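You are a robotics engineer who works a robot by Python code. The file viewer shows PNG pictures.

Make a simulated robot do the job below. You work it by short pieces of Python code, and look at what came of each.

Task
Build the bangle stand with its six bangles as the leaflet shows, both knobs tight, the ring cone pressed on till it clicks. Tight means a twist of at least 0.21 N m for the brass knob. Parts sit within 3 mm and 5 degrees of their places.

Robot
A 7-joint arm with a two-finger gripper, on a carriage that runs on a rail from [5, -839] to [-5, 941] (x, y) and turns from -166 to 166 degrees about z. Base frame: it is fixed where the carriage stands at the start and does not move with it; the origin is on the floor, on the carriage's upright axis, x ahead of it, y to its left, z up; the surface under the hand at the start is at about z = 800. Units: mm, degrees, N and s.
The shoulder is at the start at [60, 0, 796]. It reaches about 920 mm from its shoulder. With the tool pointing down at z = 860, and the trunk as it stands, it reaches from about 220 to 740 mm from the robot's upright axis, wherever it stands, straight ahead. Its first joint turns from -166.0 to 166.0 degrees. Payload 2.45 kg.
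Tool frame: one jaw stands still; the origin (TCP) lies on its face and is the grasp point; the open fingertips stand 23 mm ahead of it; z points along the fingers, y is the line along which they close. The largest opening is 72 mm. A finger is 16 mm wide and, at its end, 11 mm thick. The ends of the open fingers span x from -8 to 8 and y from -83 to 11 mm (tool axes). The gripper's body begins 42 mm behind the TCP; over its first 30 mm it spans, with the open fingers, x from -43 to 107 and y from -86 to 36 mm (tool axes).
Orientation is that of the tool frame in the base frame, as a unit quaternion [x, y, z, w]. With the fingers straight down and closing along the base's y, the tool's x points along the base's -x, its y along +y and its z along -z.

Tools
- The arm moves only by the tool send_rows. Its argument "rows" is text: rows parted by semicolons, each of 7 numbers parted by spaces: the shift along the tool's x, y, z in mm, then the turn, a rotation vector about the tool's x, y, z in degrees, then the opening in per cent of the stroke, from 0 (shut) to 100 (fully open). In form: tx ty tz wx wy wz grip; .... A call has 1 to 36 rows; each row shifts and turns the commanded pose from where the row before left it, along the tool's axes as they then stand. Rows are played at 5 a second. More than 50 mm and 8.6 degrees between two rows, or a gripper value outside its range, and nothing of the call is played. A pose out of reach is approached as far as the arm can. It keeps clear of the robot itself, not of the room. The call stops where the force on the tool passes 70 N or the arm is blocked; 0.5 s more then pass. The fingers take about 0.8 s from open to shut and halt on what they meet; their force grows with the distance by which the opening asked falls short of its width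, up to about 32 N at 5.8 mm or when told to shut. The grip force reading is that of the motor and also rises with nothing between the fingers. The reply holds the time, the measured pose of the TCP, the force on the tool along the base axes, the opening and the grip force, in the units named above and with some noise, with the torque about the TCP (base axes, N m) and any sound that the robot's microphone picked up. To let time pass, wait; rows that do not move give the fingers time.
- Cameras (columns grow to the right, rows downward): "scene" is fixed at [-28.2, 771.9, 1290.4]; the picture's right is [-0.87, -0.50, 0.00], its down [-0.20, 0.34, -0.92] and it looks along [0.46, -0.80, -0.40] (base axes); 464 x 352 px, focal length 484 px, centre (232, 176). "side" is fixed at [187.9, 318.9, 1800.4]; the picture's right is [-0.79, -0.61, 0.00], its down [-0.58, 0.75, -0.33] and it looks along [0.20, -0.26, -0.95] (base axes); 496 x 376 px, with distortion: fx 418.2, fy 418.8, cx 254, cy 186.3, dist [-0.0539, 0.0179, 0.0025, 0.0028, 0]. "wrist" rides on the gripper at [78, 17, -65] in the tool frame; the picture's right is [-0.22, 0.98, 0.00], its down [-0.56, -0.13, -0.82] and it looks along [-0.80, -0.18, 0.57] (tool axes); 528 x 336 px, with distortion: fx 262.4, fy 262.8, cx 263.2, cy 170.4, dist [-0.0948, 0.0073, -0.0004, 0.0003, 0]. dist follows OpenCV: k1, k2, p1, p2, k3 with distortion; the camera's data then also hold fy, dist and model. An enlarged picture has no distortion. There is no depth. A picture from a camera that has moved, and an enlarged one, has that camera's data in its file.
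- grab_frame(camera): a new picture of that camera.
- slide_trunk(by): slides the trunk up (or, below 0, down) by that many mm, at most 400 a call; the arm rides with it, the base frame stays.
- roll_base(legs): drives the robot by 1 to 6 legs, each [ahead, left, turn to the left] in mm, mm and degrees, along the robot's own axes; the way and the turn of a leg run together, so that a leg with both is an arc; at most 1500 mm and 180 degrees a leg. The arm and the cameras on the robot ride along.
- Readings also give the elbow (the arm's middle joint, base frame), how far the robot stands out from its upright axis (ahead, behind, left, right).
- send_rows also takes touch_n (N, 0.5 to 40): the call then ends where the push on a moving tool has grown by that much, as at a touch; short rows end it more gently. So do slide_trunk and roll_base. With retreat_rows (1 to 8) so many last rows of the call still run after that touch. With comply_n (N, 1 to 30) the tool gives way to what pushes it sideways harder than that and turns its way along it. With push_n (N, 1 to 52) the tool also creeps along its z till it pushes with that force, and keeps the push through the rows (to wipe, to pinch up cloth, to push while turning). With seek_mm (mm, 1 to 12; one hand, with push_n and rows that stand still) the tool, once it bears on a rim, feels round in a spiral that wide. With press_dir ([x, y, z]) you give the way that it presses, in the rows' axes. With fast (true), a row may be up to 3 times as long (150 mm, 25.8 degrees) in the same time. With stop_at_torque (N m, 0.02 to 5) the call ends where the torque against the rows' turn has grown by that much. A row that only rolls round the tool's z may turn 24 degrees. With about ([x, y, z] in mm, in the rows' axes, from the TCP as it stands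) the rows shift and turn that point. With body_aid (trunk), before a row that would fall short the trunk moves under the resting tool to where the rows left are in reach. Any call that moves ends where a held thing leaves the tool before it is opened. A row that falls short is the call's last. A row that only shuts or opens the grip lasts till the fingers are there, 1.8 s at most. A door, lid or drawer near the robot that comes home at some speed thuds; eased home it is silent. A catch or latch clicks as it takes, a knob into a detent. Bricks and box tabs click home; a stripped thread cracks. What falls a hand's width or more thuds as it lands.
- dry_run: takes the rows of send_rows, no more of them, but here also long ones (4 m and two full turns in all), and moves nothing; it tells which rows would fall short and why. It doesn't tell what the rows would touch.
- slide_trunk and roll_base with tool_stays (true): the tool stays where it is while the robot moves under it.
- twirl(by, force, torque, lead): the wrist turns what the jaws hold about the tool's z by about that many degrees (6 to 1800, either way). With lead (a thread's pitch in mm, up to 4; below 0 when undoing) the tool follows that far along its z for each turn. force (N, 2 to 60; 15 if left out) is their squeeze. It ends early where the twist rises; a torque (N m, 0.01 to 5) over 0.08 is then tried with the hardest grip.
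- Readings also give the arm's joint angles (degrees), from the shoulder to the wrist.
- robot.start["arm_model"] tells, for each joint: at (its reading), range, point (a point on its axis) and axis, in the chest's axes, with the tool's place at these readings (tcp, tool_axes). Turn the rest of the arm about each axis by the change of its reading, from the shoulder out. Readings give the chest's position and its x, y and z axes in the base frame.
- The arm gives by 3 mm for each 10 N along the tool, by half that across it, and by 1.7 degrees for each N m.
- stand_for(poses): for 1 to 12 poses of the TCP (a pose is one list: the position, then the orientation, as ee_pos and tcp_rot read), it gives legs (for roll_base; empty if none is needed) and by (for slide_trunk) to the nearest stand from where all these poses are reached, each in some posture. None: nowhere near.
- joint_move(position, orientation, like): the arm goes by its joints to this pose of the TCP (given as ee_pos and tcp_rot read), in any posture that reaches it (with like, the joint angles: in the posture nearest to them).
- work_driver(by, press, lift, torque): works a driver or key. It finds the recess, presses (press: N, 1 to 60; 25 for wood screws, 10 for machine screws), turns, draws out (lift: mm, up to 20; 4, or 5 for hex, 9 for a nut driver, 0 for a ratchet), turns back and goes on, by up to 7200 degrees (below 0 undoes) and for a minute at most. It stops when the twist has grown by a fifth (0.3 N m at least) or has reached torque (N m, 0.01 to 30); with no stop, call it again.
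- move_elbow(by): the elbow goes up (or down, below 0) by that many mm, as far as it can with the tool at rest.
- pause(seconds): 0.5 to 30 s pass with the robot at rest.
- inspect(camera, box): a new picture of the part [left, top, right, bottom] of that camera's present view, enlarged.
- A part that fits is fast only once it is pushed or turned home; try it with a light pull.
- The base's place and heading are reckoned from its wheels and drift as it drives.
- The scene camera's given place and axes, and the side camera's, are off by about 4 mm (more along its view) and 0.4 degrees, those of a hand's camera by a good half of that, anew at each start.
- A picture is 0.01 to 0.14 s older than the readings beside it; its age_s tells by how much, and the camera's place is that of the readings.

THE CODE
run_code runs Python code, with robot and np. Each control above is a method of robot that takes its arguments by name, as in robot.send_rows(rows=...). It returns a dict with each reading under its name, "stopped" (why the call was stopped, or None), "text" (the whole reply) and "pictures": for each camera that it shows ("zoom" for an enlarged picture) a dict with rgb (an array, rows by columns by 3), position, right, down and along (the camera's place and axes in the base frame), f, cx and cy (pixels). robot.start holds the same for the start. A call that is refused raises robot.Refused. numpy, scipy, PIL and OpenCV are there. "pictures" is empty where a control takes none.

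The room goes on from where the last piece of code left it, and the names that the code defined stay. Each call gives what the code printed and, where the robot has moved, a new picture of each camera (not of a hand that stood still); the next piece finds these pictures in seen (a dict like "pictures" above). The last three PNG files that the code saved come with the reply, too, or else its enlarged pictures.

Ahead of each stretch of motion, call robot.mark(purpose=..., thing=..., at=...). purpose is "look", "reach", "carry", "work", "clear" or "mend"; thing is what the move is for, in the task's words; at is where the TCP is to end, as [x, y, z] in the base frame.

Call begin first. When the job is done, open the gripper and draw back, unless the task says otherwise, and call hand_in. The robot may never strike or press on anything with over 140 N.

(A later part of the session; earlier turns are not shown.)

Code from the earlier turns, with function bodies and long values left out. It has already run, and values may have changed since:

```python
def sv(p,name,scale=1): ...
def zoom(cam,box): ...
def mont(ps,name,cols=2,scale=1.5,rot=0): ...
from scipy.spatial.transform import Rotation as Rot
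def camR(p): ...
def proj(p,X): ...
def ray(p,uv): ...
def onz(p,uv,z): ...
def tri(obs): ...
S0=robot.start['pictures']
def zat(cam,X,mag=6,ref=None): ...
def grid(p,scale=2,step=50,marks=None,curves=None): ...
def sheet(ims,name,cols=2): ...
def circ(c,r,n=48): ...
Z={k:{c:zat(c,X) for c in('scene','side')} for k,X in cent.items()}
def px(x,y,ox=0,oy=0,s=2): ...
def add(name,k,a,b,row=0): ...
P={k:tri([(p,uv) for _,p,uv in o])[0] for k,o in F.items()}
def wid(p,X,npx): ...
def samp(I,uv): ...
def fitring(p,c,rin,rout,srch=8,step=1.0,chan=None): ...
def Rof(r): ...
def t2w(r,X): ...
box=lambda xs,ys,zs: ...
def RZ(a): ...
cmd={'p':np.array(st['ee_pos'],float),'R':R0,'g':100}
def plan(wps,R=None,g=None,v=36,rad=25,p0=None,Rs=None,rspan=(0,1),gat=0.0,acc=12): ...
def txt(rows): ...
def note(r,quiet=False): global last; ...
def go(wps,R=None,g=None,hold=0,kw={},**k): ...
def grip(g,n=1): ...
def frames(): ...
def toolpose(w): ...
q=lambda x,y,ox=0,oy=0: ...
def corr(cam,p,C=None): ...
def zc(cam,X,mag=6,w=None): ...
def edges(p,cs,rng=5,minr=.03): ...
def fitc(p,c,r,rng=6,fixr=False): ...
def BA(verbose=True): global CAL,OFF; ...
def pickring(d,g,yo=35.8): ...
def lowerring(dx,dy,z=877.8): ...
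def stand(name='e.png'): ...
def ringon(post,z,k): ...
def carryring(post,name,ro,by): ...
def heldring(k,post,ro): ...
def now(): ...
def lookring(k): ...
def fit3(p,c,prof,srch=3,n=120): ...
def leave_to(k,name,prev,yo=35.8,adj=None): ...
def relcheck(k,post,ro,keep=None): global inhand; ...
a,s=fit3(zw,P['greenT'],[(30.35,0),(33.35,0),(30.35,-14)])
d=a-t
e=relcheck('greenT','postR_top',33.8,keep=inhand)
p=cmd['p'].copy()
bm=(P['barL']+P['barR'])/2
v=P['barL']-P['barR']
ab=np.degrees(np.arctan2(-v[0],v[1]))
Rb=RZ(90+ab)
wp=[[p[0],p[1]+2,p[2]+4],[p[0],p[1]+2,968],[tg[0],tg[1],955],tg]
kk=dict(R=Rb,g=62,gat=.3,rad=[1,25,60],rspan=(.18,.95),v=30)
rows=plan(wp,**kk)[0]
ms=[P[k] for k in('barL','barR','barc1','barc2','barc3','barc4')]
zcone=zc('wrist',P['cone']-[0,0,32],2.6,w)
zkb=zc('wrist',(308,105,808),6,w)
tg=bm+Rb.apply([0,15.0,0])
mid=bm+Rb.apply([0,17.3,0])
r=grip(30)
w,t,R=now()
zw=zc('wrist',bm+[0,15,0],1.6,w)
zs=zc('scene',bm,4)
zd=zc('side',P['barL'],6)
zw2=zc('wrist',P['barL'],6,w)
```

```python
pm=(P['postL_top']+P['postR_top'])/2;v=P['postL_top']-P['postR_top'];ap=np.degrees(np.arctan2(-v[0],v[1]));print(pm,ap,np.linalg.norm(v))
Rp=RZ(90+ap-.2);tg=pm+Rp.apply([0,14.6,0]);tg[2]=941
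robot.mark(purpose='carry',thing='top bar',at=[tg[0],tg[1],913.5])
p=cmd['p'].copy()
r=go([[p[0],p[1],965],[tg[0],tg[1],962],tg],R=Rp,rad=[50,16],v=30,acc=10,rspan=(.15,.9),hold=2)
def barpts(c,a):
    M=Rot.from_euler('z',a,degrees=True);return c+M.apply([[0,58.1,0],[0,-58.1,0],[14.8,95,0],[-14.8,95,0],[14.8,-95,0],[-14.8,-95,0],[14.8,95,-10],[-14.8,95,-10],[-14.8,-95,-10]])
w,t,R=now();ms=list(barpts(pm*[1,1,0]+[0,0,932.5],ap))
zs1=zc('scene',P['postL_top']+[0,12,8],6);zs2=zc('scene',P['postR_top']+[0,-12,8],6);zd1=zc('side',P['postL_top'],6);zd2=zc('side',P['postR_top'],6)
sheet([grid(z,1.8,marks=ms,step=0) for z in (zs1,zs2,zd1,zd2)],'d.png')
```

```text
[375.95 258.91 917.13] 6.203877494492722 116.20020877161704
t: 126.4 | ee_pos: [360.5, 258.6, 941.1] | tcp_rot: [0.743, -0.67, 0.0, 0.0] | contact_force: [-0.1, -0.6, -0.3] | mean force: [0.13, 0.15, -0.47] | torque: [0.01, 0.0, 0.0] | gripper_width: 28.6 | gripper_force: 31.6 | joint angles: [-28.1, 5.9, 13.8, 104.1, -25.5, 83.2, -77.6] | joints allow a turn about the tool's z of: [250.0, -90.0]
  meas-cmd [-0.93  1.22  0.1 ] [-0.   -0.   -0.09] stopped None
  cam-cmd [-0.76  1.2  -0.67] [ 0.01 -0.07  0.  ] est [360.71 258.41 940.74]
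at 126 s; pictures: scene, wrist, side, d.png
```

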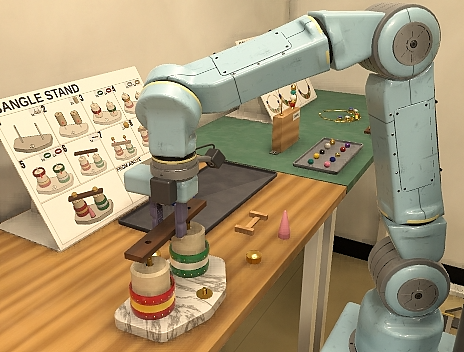

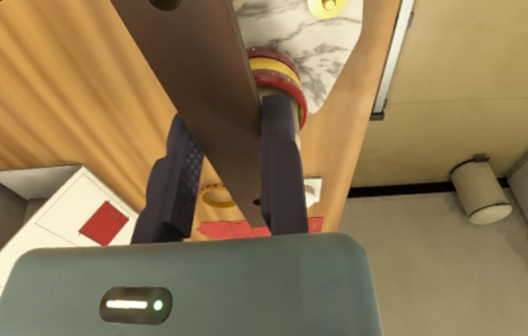

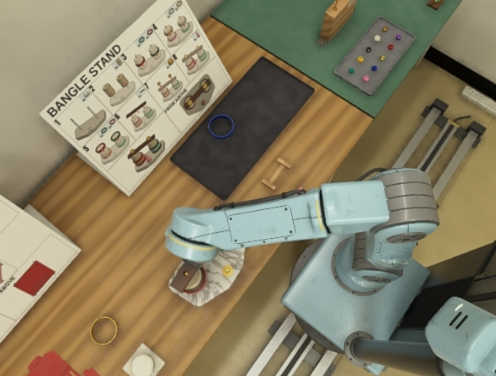

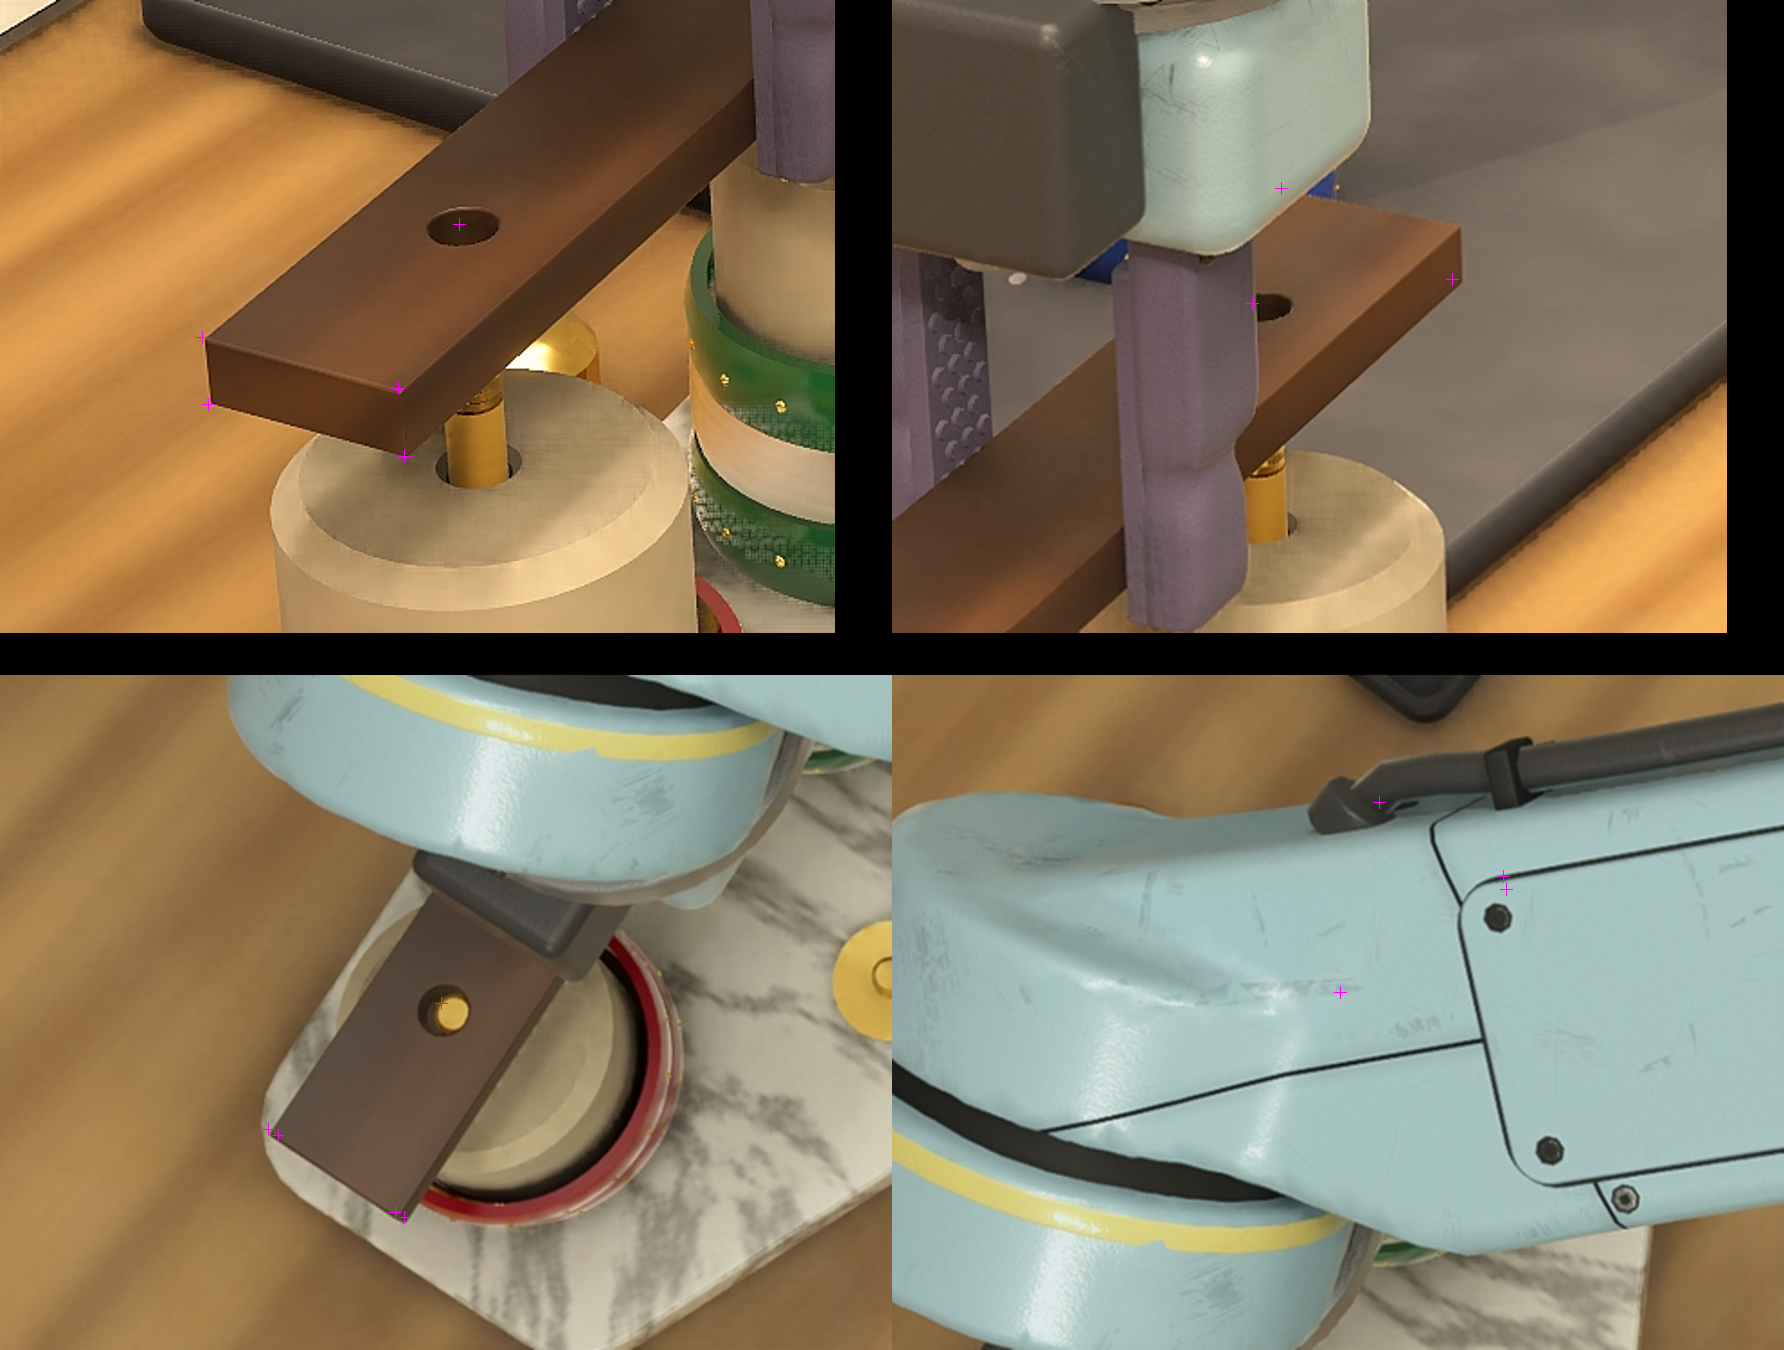

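```python
hL,e=tri([(zs1,q(463.5,226.5)),(zd1,q(443.5,1010.5,0,675))]);print(hL,e,hL-P['postL_top'])
c2=onz(zs1,q(402,391),hL[2]);c4=onz(zs2,q(1461,228,892),hL[2]);v=c2-c4;print(c2,c4,np.linalg.norm(v),np.degrees(np.arctan2(-v[0],v[1])))
print(fitc(zs2,P['postR_top']*[1,1,0]+[-1.2,1,hL[2]],4.75,4,True),fitc(zs1,hL,4.75,4),fitc(zd1,hL,4.75,4),P['postR_top'])
v=P['barc2']-P['barc4'];print(np.linalg.norm(v),np.degrees(np.arctan2(-v[0],v[1])))
```

```text
[368.4  317.41 932.9 ] [0.04633581993436232, 0.04633581993432304] [-1.27  0.74 15.79]
[349.82 352.46 932.9 ] [368.54 164.63 932.9 ] 188.7606085537159 5.693954339962273
(array([380.26, 202.15, 932.9 ]), 4.75, 70) (array([368.27, 317.59, 932.9 ]), 4.63, 146) (array([368.58, 317.42, 932.9 ]), 4.86, 124) [382.23 201.15 917.14]
189.53642638643586 2.8362219934493815
at 126 s; pictures: none, as the robot has not moved
```

```python
p=cmd['p'].copy();Rp=Rot.from_euler('z',.35,degrees=True)*cmd['R'];e=p+[1.6,-.85,0]
rows1,p1,_,_=plan([e-[0,0,2.5]],R=Rp)
rows2,p2,_,_=plan([[e[0],e[1],912.3]],p0=p1,Rs=Rp,v=4,acc=2)
r=robot.send_rows(rows=txt(rows1+rows2+[[0]*6+[30]]*2),touch_n=7);cmd.update(p=p2,R=Rp);note(r)
w,t,R=now();ms=list(barpts(pm*[1,1,0]+[0,0,904.9],ap))
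zs1=zc('scene',pm-[0,0,12],3.5);zd1=zc('side',P['postL_top'],6)
sheet([grid(z,1.8,marks=ms,step=0) for z in (zs1,zd1)],'d.png')
```

```text
t: 128.6 | ee_pos: [363.6, 257.7, 923.5] | tcp_rot: [0.746, -0.666, 0.0, -0.001] | contact_force: [0.1, -0.4, 0.8] | torque: [0.09, -0.01, -0.02] | gripper_width: 28.6 | gripper_force: 31.8 | joint angles: [-27.8, 6.6, 13.8, 106.4, -24.2, 79.3, -76.9] | joints allow a turn about the tool's z of: [250.0, -100.0] | stopped in row 8: the force on the tool changed by as much as was asked; the commanded pose now lies on the row's line, as far along as the tool got
  meas-cmd [ 0.57  1.17 11.2 ] [ 0.09 -0.08  0.13] stopped stopped in row 8: the force on the tool changed by as much as was asked; the commanded pose now lies on the row's line, as far along as the tool got
  cam-cmd [-0.2   0.32 10.53] [ 0.08 -0.07  0.26] est [363.17 257.14 921.52]
at 129 s; pictures: scene, wrist, side, d.png
```

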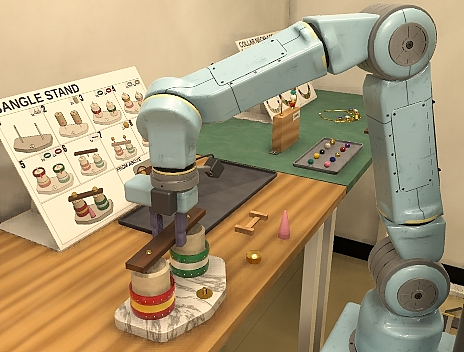

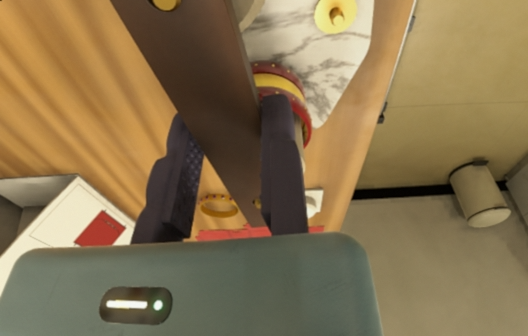

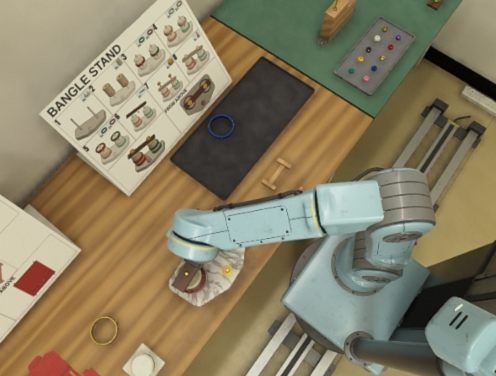

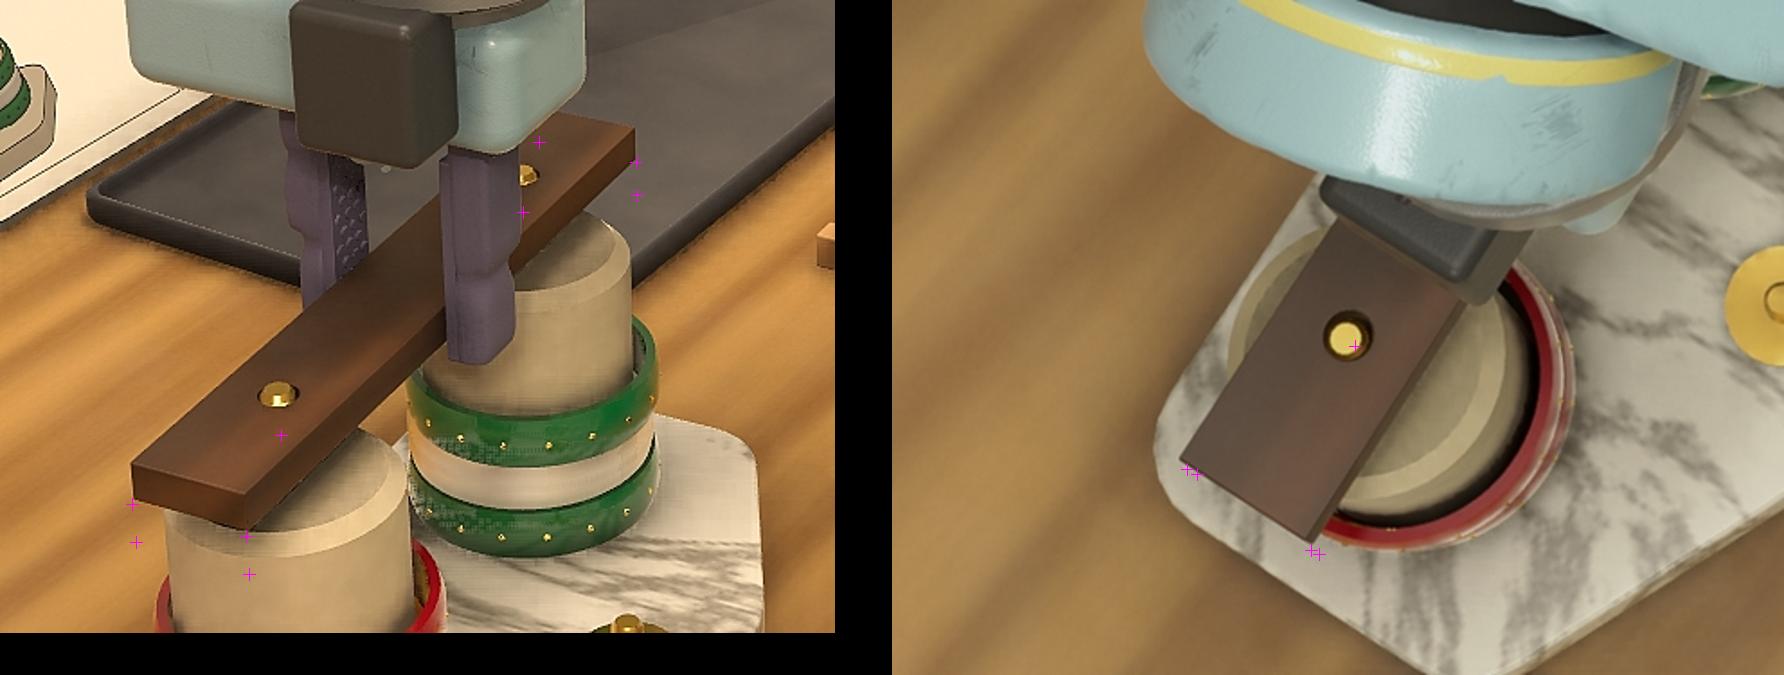

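```python
cmd['p'][2]=923.2
w,t,R=now()
zs1=zc('scene',P['postL_top'],12);zs2=zc('scene',P['postR_top'],12);zd1=zc('side',P['postL_top'],12);zw=zc('wrist',P['postR_top'],5,w)
cv=[circ(P[k]*[1,1,0]+[0,0,915.5],4.75,24) for k in('postL_top','postR_top')]+[circ(P[k],3,16) for k in('postL_top','postR_top')]
sheet([grid(z,1.8,curves=cv,step=0) for z in (zs1,zs2,zd1,zw)],'d.png')
print(fitc(zd1,P['postL_top']*[1,1,0]+[.3,-.3,915.5],4.8,4),fitc(zd1,P['postL_top'],3,4))
```

```text
cam-cmd [-0.2   0.32 -0.37] [ 0.08 -0.07  0.26] est [363.17 257.14 923.15]
(array([369.99, 315.93, 915.5 ]), 4.97, 155) (array([369.75, 316.72, 917.11]), 3.11, 160)
at 129 s; pictures: d.png
```

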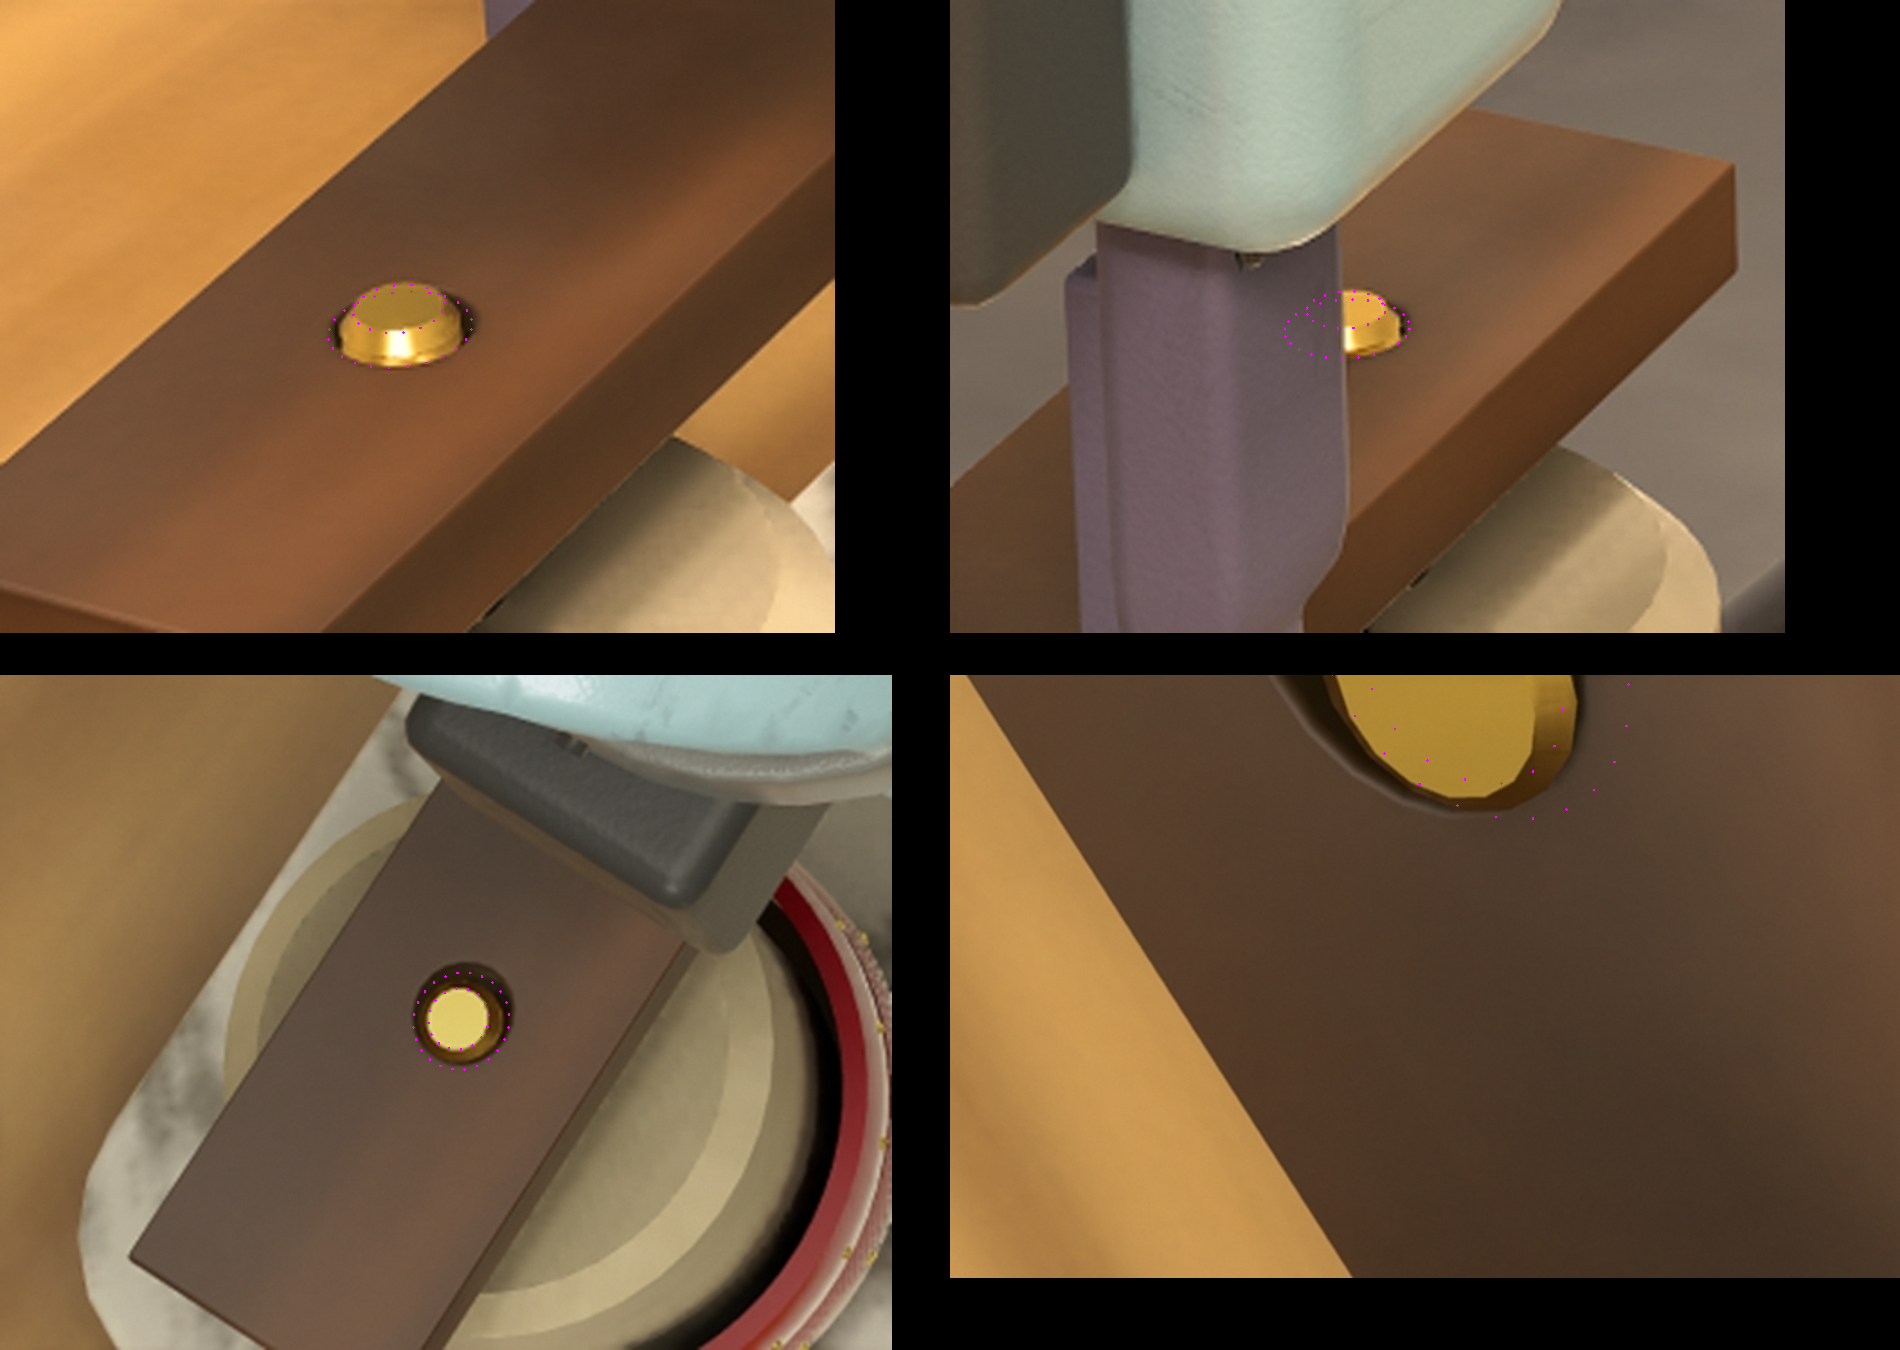

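```python
p=cmd['p'].copy();e=p+[-.5,.8,0]
rows1,p1,_,_=plan([e+[0,0,.2]])
rows2,p2,_,_=plan([[e[0],e[1],912.0]],p0=p1,v=3,acc=1.5)
r=robot.send_rows(rows=txt(rows1+rows2+[[0]*6+[30]]*2),touch_n=7);cmd.update(p=p2);note(r)
w,t,R=now();ms=list(barpts(pm*[1,1,0]+[0,0,904.9],ap))
zs1=zc('scene',pm-[0,0,12],3.5);zd1=zc('side',P['postL_top'],6)
sheet([grid(z,1.8,marks=ms,step=0) for z in (zs1,zd1)],'d.png')
```

```text
t: 130.3 | ee_pos: [362.1, 257.4, 912.8] | tcp_rot: [0.746, -0.666, 0.001, 0.0] | contact_force: [0.8, 0.4, 4.2] | mean force: [0.09, -0.31, 4.32] | torque: [0.01, 0.0, -0.04] | gripper_width: 28.6 | gripper_force: 31.1 | joint angles: [-27.9, 6.9, 13.9, 107.8, -23.6, 77.1, -75.8] | joints allow a turn about the tool's z of: [250.0, -100.0]
  meas-cmd [-0.43  0.07  0.8 ] [-0.08 -0.09  0.13] stopped None
  cam-cmd [-0.82  1.21  0.4 ] [-0.02 -0.14  0.25] est [361.99 257.9  912.5 ]
at 130 s; pictures: scene, wrist, side, d.png
```

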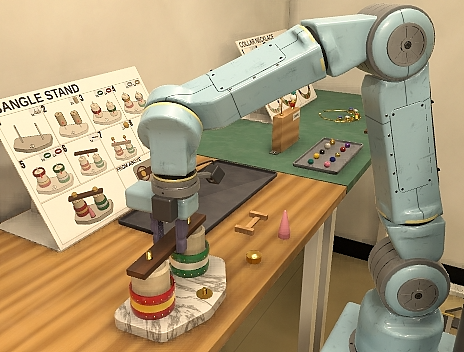

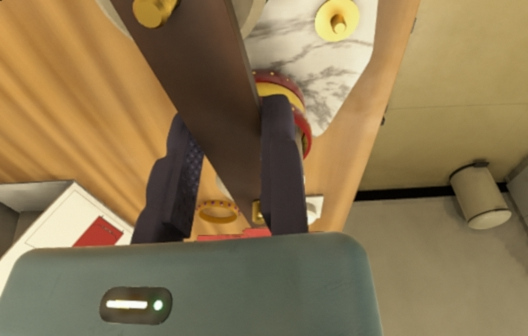

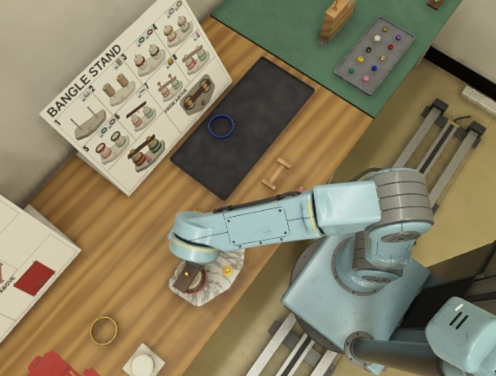

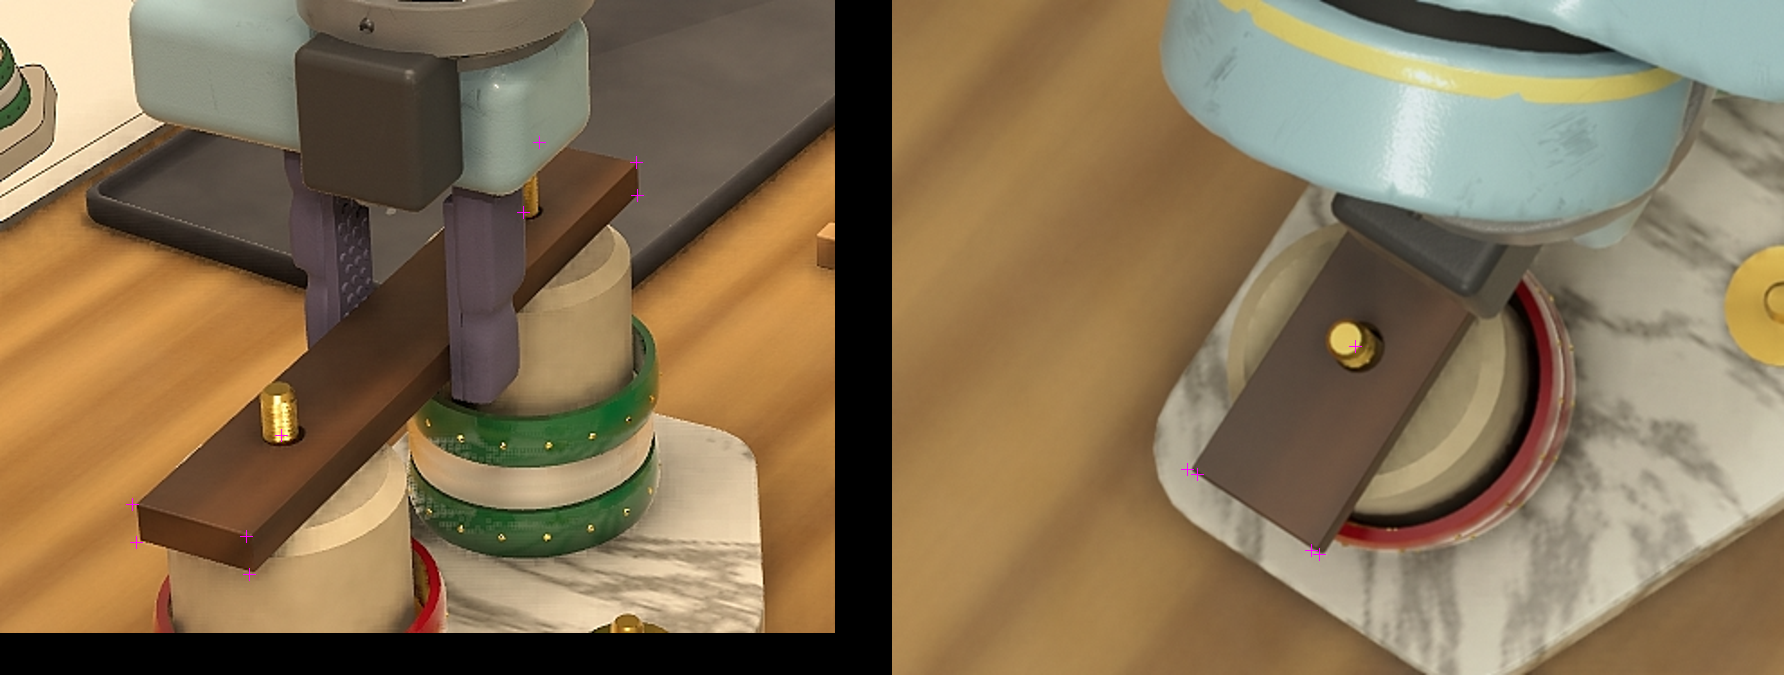

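```python
def knobpts(c,a,h=10.5,R=14,z0=799.8):
    t=np.radians(a+15+30*np.arange(13));v=np.c_[c[0]+R*np.cos(t),c[1]+R*np.sin(t)]
    e=np.concatenate([np.linspace(v[i],v[i+1],4) for i in range(12)])
    return [np.c_[e,np.full(len(e),z0)],circ([c[0],c[1],z0+h],R)]+[np.c_[np.tile(x,(6,1)),np.linspace(z0,z0+h,6)] for x in v]
KB=onz(corr('side',Z['knobB']['side']),px(1500,362.5,992),810.3);KA=onz(corr('side',Z['knobA']['side']),px(1489,1112,992,750),810.3);print(KB,KA)
sp=corr('scene',S0['scene'])['position']
aB=np.degrees(np.arctan2(*(sp-KB)[1::-1]))-.6;aA=np.degrees(np.arctan2(*(sp-KA)[1::-1]))+9;print(aB%30,aA%30)
ims=[]
for k,c,a in(('knobB',KB,aB),('knobA',KA,aA)):
    z=corr('scene',Z[k]['scene']);im=grid(z,5,step=0,curves=knobpts(c,a));ims.append(im.crop((800,550,1500,1200)))
ims.append(grid(zkb,1.8,step=0,curves=knobpts(KB,aB)));ims.append(grid(zcone,1.8,step=0,curves=[circ([297,-4.2,799.8],12),circ([297,-4.2,810],12)]))
sheet(ims,'d.png')
```

```text
[308.85 103.08 810.3 ] [469.36 191.7  810.3 ]
26.20015855815967 19.65450350121148
at 130 s; pictures: d.png
```

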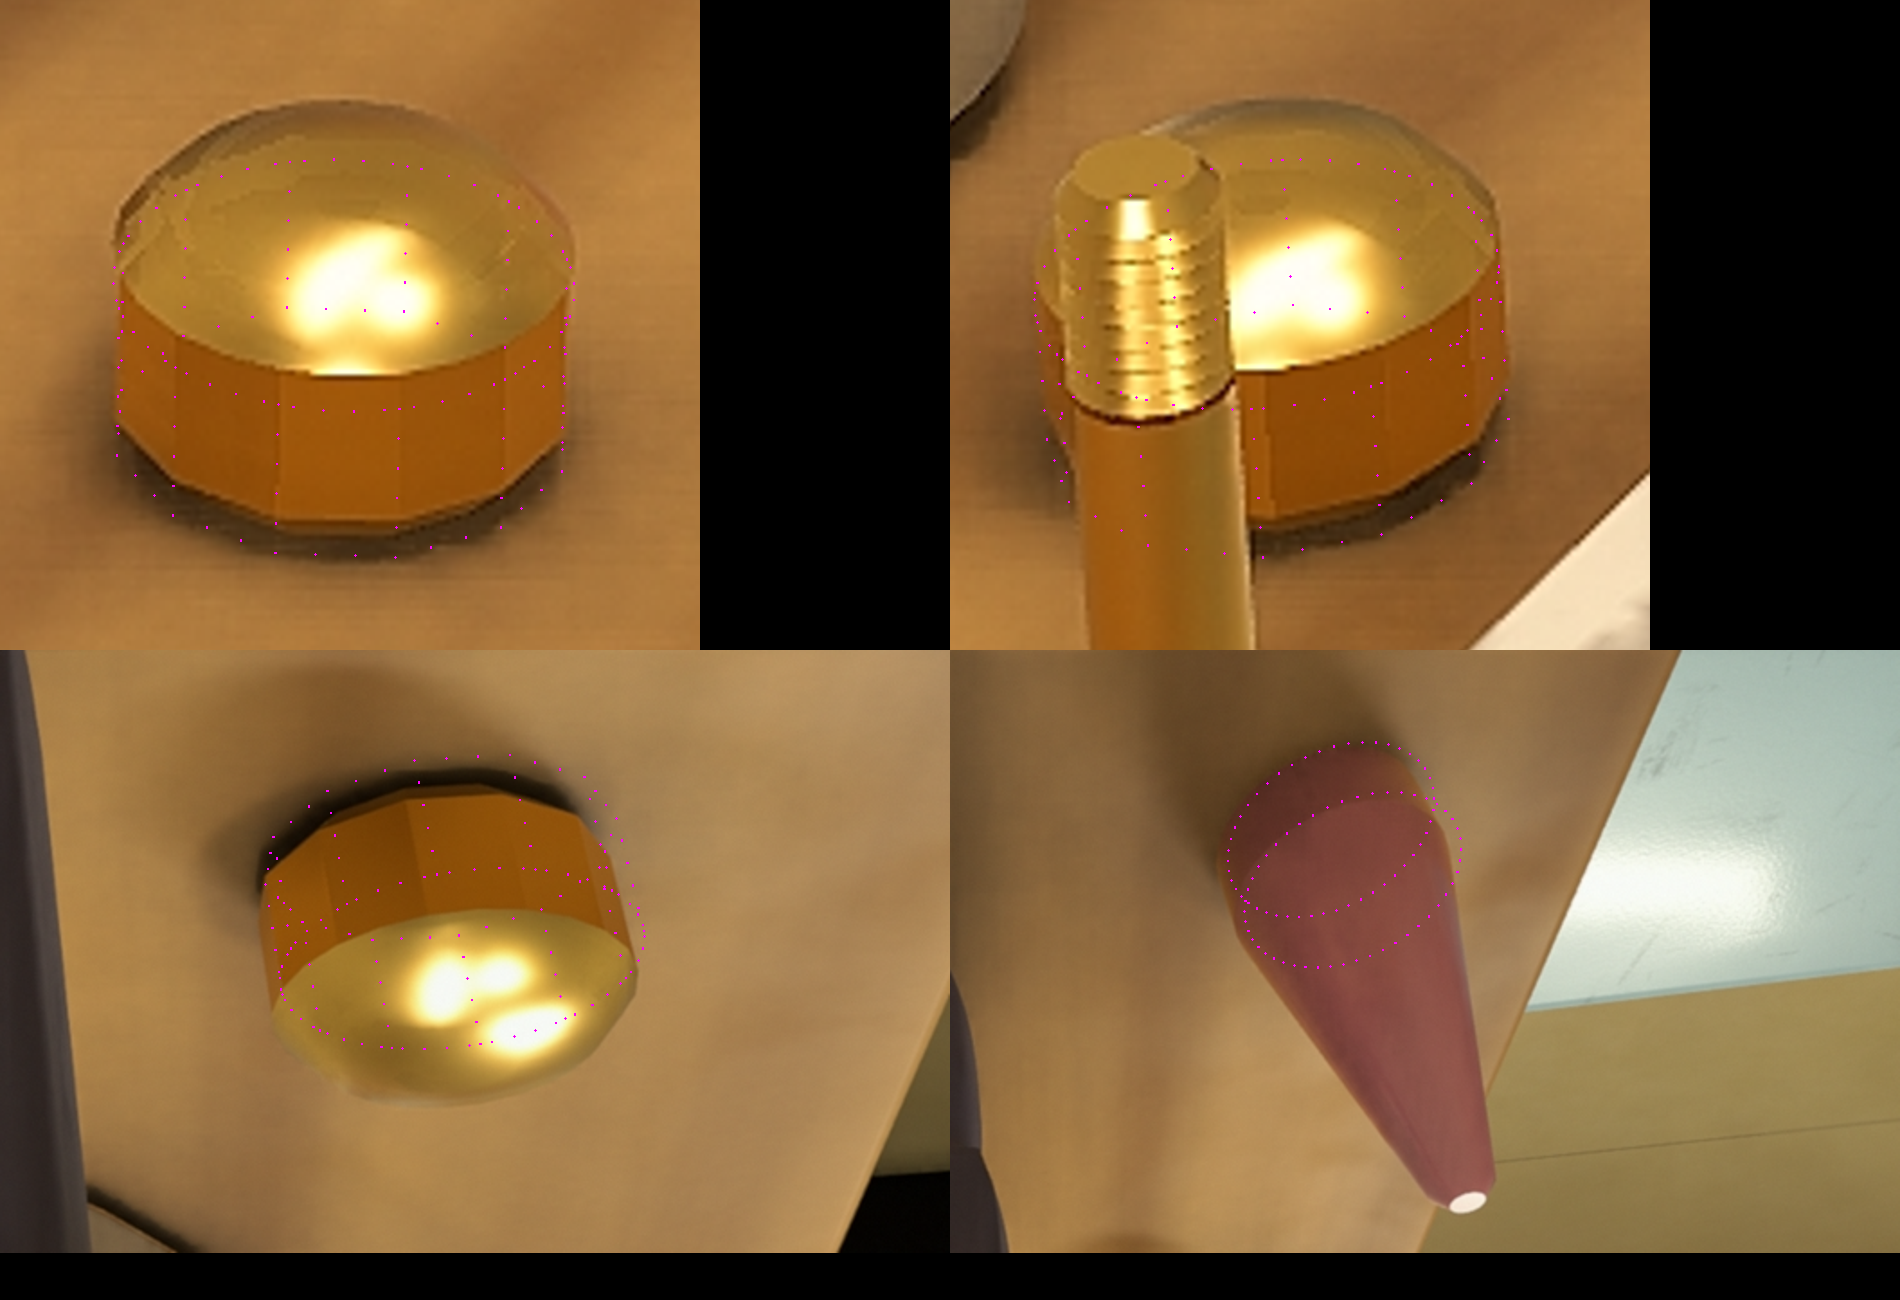

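```python
KB=onz(corr('side',Z['knobB']['side']),px(1500,362.5,992),812.6);KA=onz(corr('side',Z['knobA']['side']),px(1489,1112,992,750),812.6);aB=26.2;aA=21.
def knobpts(c,a,R=14):
    t=np.radians(a+15+30*np.arange(13));v=np.c_[c[0]+R*np.cos(t),c[1]+R*np.sin(t)];z0=c[2]-10.6
    e=np.concatenate([np.linspace(v[i],v[i+1],4) for i in range(12)])
    return [np.c_[e,np.full(len(e),z0)],circ(c,R)]+[np.c_[np.tile(x,(6,1)),np.linspace(z0,c[2],6)] for x in v]
p=cmd['p'].copy();s=cmd['R'].apply([0,3,0])
robot.mark(purpose='clear',thing='top bar',at=[p[0]+s[0],p[1]+s[1],955])
r=grip(55)
Rk=RZ(86.1);tg=KB+Rk.apply([0,17.5,0]);tg[2]=853
robot.mark(purpose='reach',thing='first brass knob',at=[tg[0],tg[1],826.7])
wp=[p+s+[0,0,6],[p[0]+s[0],p[1]+s[1],965],[tg[0],tg[1],955],tg]
kk=dict(R=Rk,rad=[2,22,40],rspan=(.18,.9),v=30)
rows=plan(wp,**kk)[0];print(len(rows),robot.dry_run(rows=txt(rows))['text'])
r=go(wp,hold=2,**kk)
w,t,R=now()
zw=zc('wrist',KB,3.5,w);zs=zc('scene',KB+[0,0,20],5)
print(fitc(zw,KB,14,12),KB)
sheet([grid(z,1.8,curves=knobpts(KB,aB),step=0) for z in (zw,zs)],'d.png')
```

```text
t: 130.9 | ee_pos: [360.8, 257.4, 910.6] | tcp_rot: [0.746, -0.666, 0.001, 0.0] | contact_force: [-0.3, -0.2, 0.2] | mean force: [0.1, -0.05, 1.67] | torque: [0.0, 0.02, -0.05] | gripper_width: 39.7 | gripper_force: 0.0 | joint angles: [-27.9, 7.0, 13.9, 108.1, -23.5, 76.7, -75.6] | joints allow a turn about the tool's z of: [250.0, -100.0]
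  meas-cmd [-1.73  0.07 -1.4 ] [-0.08 -0.09  0.13] stopped None
12 every row is in reach
t: 133.8 | ee_pos: [290.7, 103.2, 853.6] | tcp_rot: [-0.683, 0.73, 0.0, 0.0] | contact_force: [-0.1, -0.9, 0.3] | mean force: [0.2, -0.16, -0.27] | torque: [0.0, 0.01, -0.02] | gripper_width: 39.7 | gripper_force: 0.1 | joint angles: [-18.6, -9.0, 4.8, 136.9, -15.3, 60.9, -79.9] | joints allow a turn about the tool's z of: [270.0, -100.0]
  meas-cmd [-0.41 -1.57  0.6 ] [0.   0.   0.09] stopped None
  cam-cmd [ 0.61 -2.13 -1.24] [0.07 0.11 0.13] est [291.22 103.18 852.68]
(array([309.79, 104.51, 812.6 ]), 14.22, 127) [308.57 103.58 812.6 ]
at 134 s; pictures: scene, wrist, side, d.png
```

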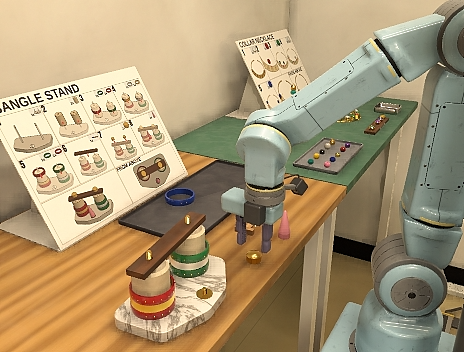

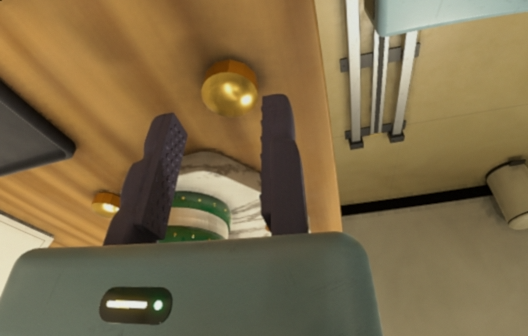

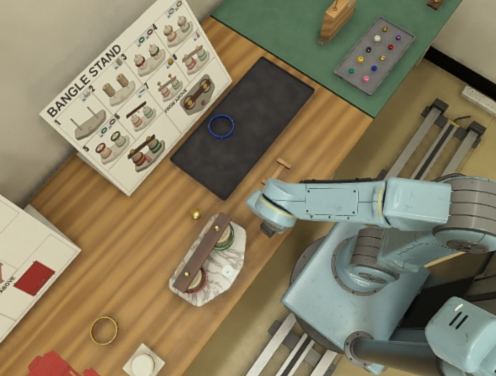

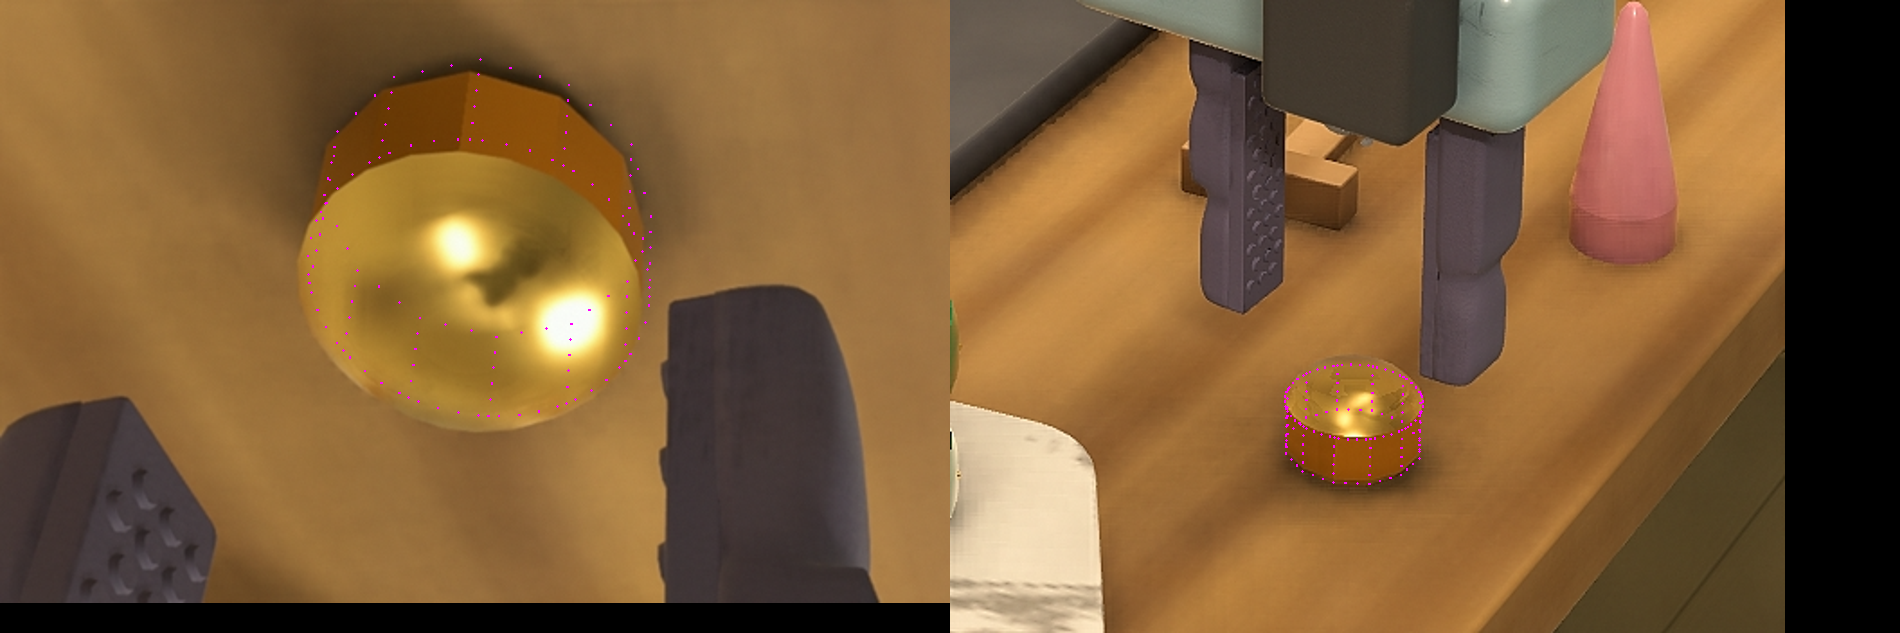

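```python
def pickknob(d,Rk):
    p=cmd['p'].copy();e=p+d+Rk.apply([0,14.2,0])+[0,0,14];m=p+d+Rk.apply([0,16.5,0])+[0,0,21]
    r=go([m,e],rad=3,v=8,acc=5,kw=dict(touch_n=5))
    assert not r['stopped']
    r=grip(27)
    assert 24<r['gripper_width']<29
def carryknob(post,name,R=None):
    R=cmd['R'] if R is None else R
    p=cmd['p'].copy();tg=P[post]+R.apply([0,13.3,0]);tg[2]=950
    robot.mark(purpose='carry',thing=name,at=[tg[0],tg[1],942])
    return go([[p[0],p[1],975],[tg[0],tg[1],970],tg],R=R,rad=[35,16],v=30,acc=10,rspan=(.35,.92),hold=2)
pickknob(np.array([18.5,.9,-40.0]),Rk)
carryknob('postR_top','first brass knob')
w,t,R=now();c=t+R.apply([0,-13.3,14])
zw=zc('wrist',c-[0,0,8],2.6,w);zs=zc('scene',c-[0,0,12],7)
print(fitc(zw,c,14,12),c,P['postR_top'])
sheet([grid(z,1.8,curves=knobpts(c,aB)+[circ(P['postR_top'],3,16),circ(P['postR_top']-[0,0,12],4,16)],step=0) for z in (zw,zs)],'d.png')
```

```text
t: 135.5 | ee_pos: [295.8, 106.8, 825.3] | tcp_rot: [-0.683, 0.73, 0.0, 0.0] | contact_force: [0.2, 0.5, 0.4] | torque: [0.01, 0.0, 0.01] | gripper_width: 39.7 | gripper_force: 0.0 | joint angles: [-18.6, -5.7, 5.2, 139.5, -13.5, 54.0, -77.3] | joints allow a turn about the tool's z of: [250.0, -100.0]
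  meas-cmd [ 0.35  0.16 -1.7 ] [0.   0.   0.09] stopped None
t: 136.6 | ee_pos: [296.0, 106.2, 826.0] | tcp_rot: [-0.683, 0.73, 0.0, 0.0] | contact_force: [0.0, -0.7, 1.8] | mean force: [0.27, -0.14, 1.44] | torque: [0.0, 0.0, 0.0] | gripper_width: 26.7 | gripper_force: 31.3 | joint angles: [-18.6, -5.8, 5.2, 139.4, -13.5, 54.2, -77.3] | joints allow a turn about the tool's z of: [250.0, -100.0]
  meas-cmd [ 0.55 -0.44 -1.  ] [0.   0.   0.09] stopped None
t: 139.5 | ee_pos: [369.4, 201.4, 949.8] | tcp_rot: [-0.683, 0.73, 0.001, 0.001] | contact_force: [0.1, 0.5, -1.9] | mean force: [0.17, 0.01, -1.01] | torque: [0.01, 0.01, -0.02] | gripper_width: 26.7 | gripper_force: 31.4 | joint angles: [-22.7, 1.7, 10.6, 107.5, -24.5, 84.0, -77.1] | joints allow a turn about the tool's z of: [250.0, -90.0]
  meas-cmd [ 0.44 -0.65 -0.2 ] [ 0.16 -0.01  0.09] stopped None
  cam-cmd [ 0.03 -0.7  -2.51] [ 0.07 -0.01  0.18] est [369.15 201.47 948.79]
(array([382.94, 200.07, 934.79]), 14.24, 88) [382.43 200.63 934.79] [382.23 201.15 917.14]
at 140 s; pictures: scene, wrist, side, d.png
```

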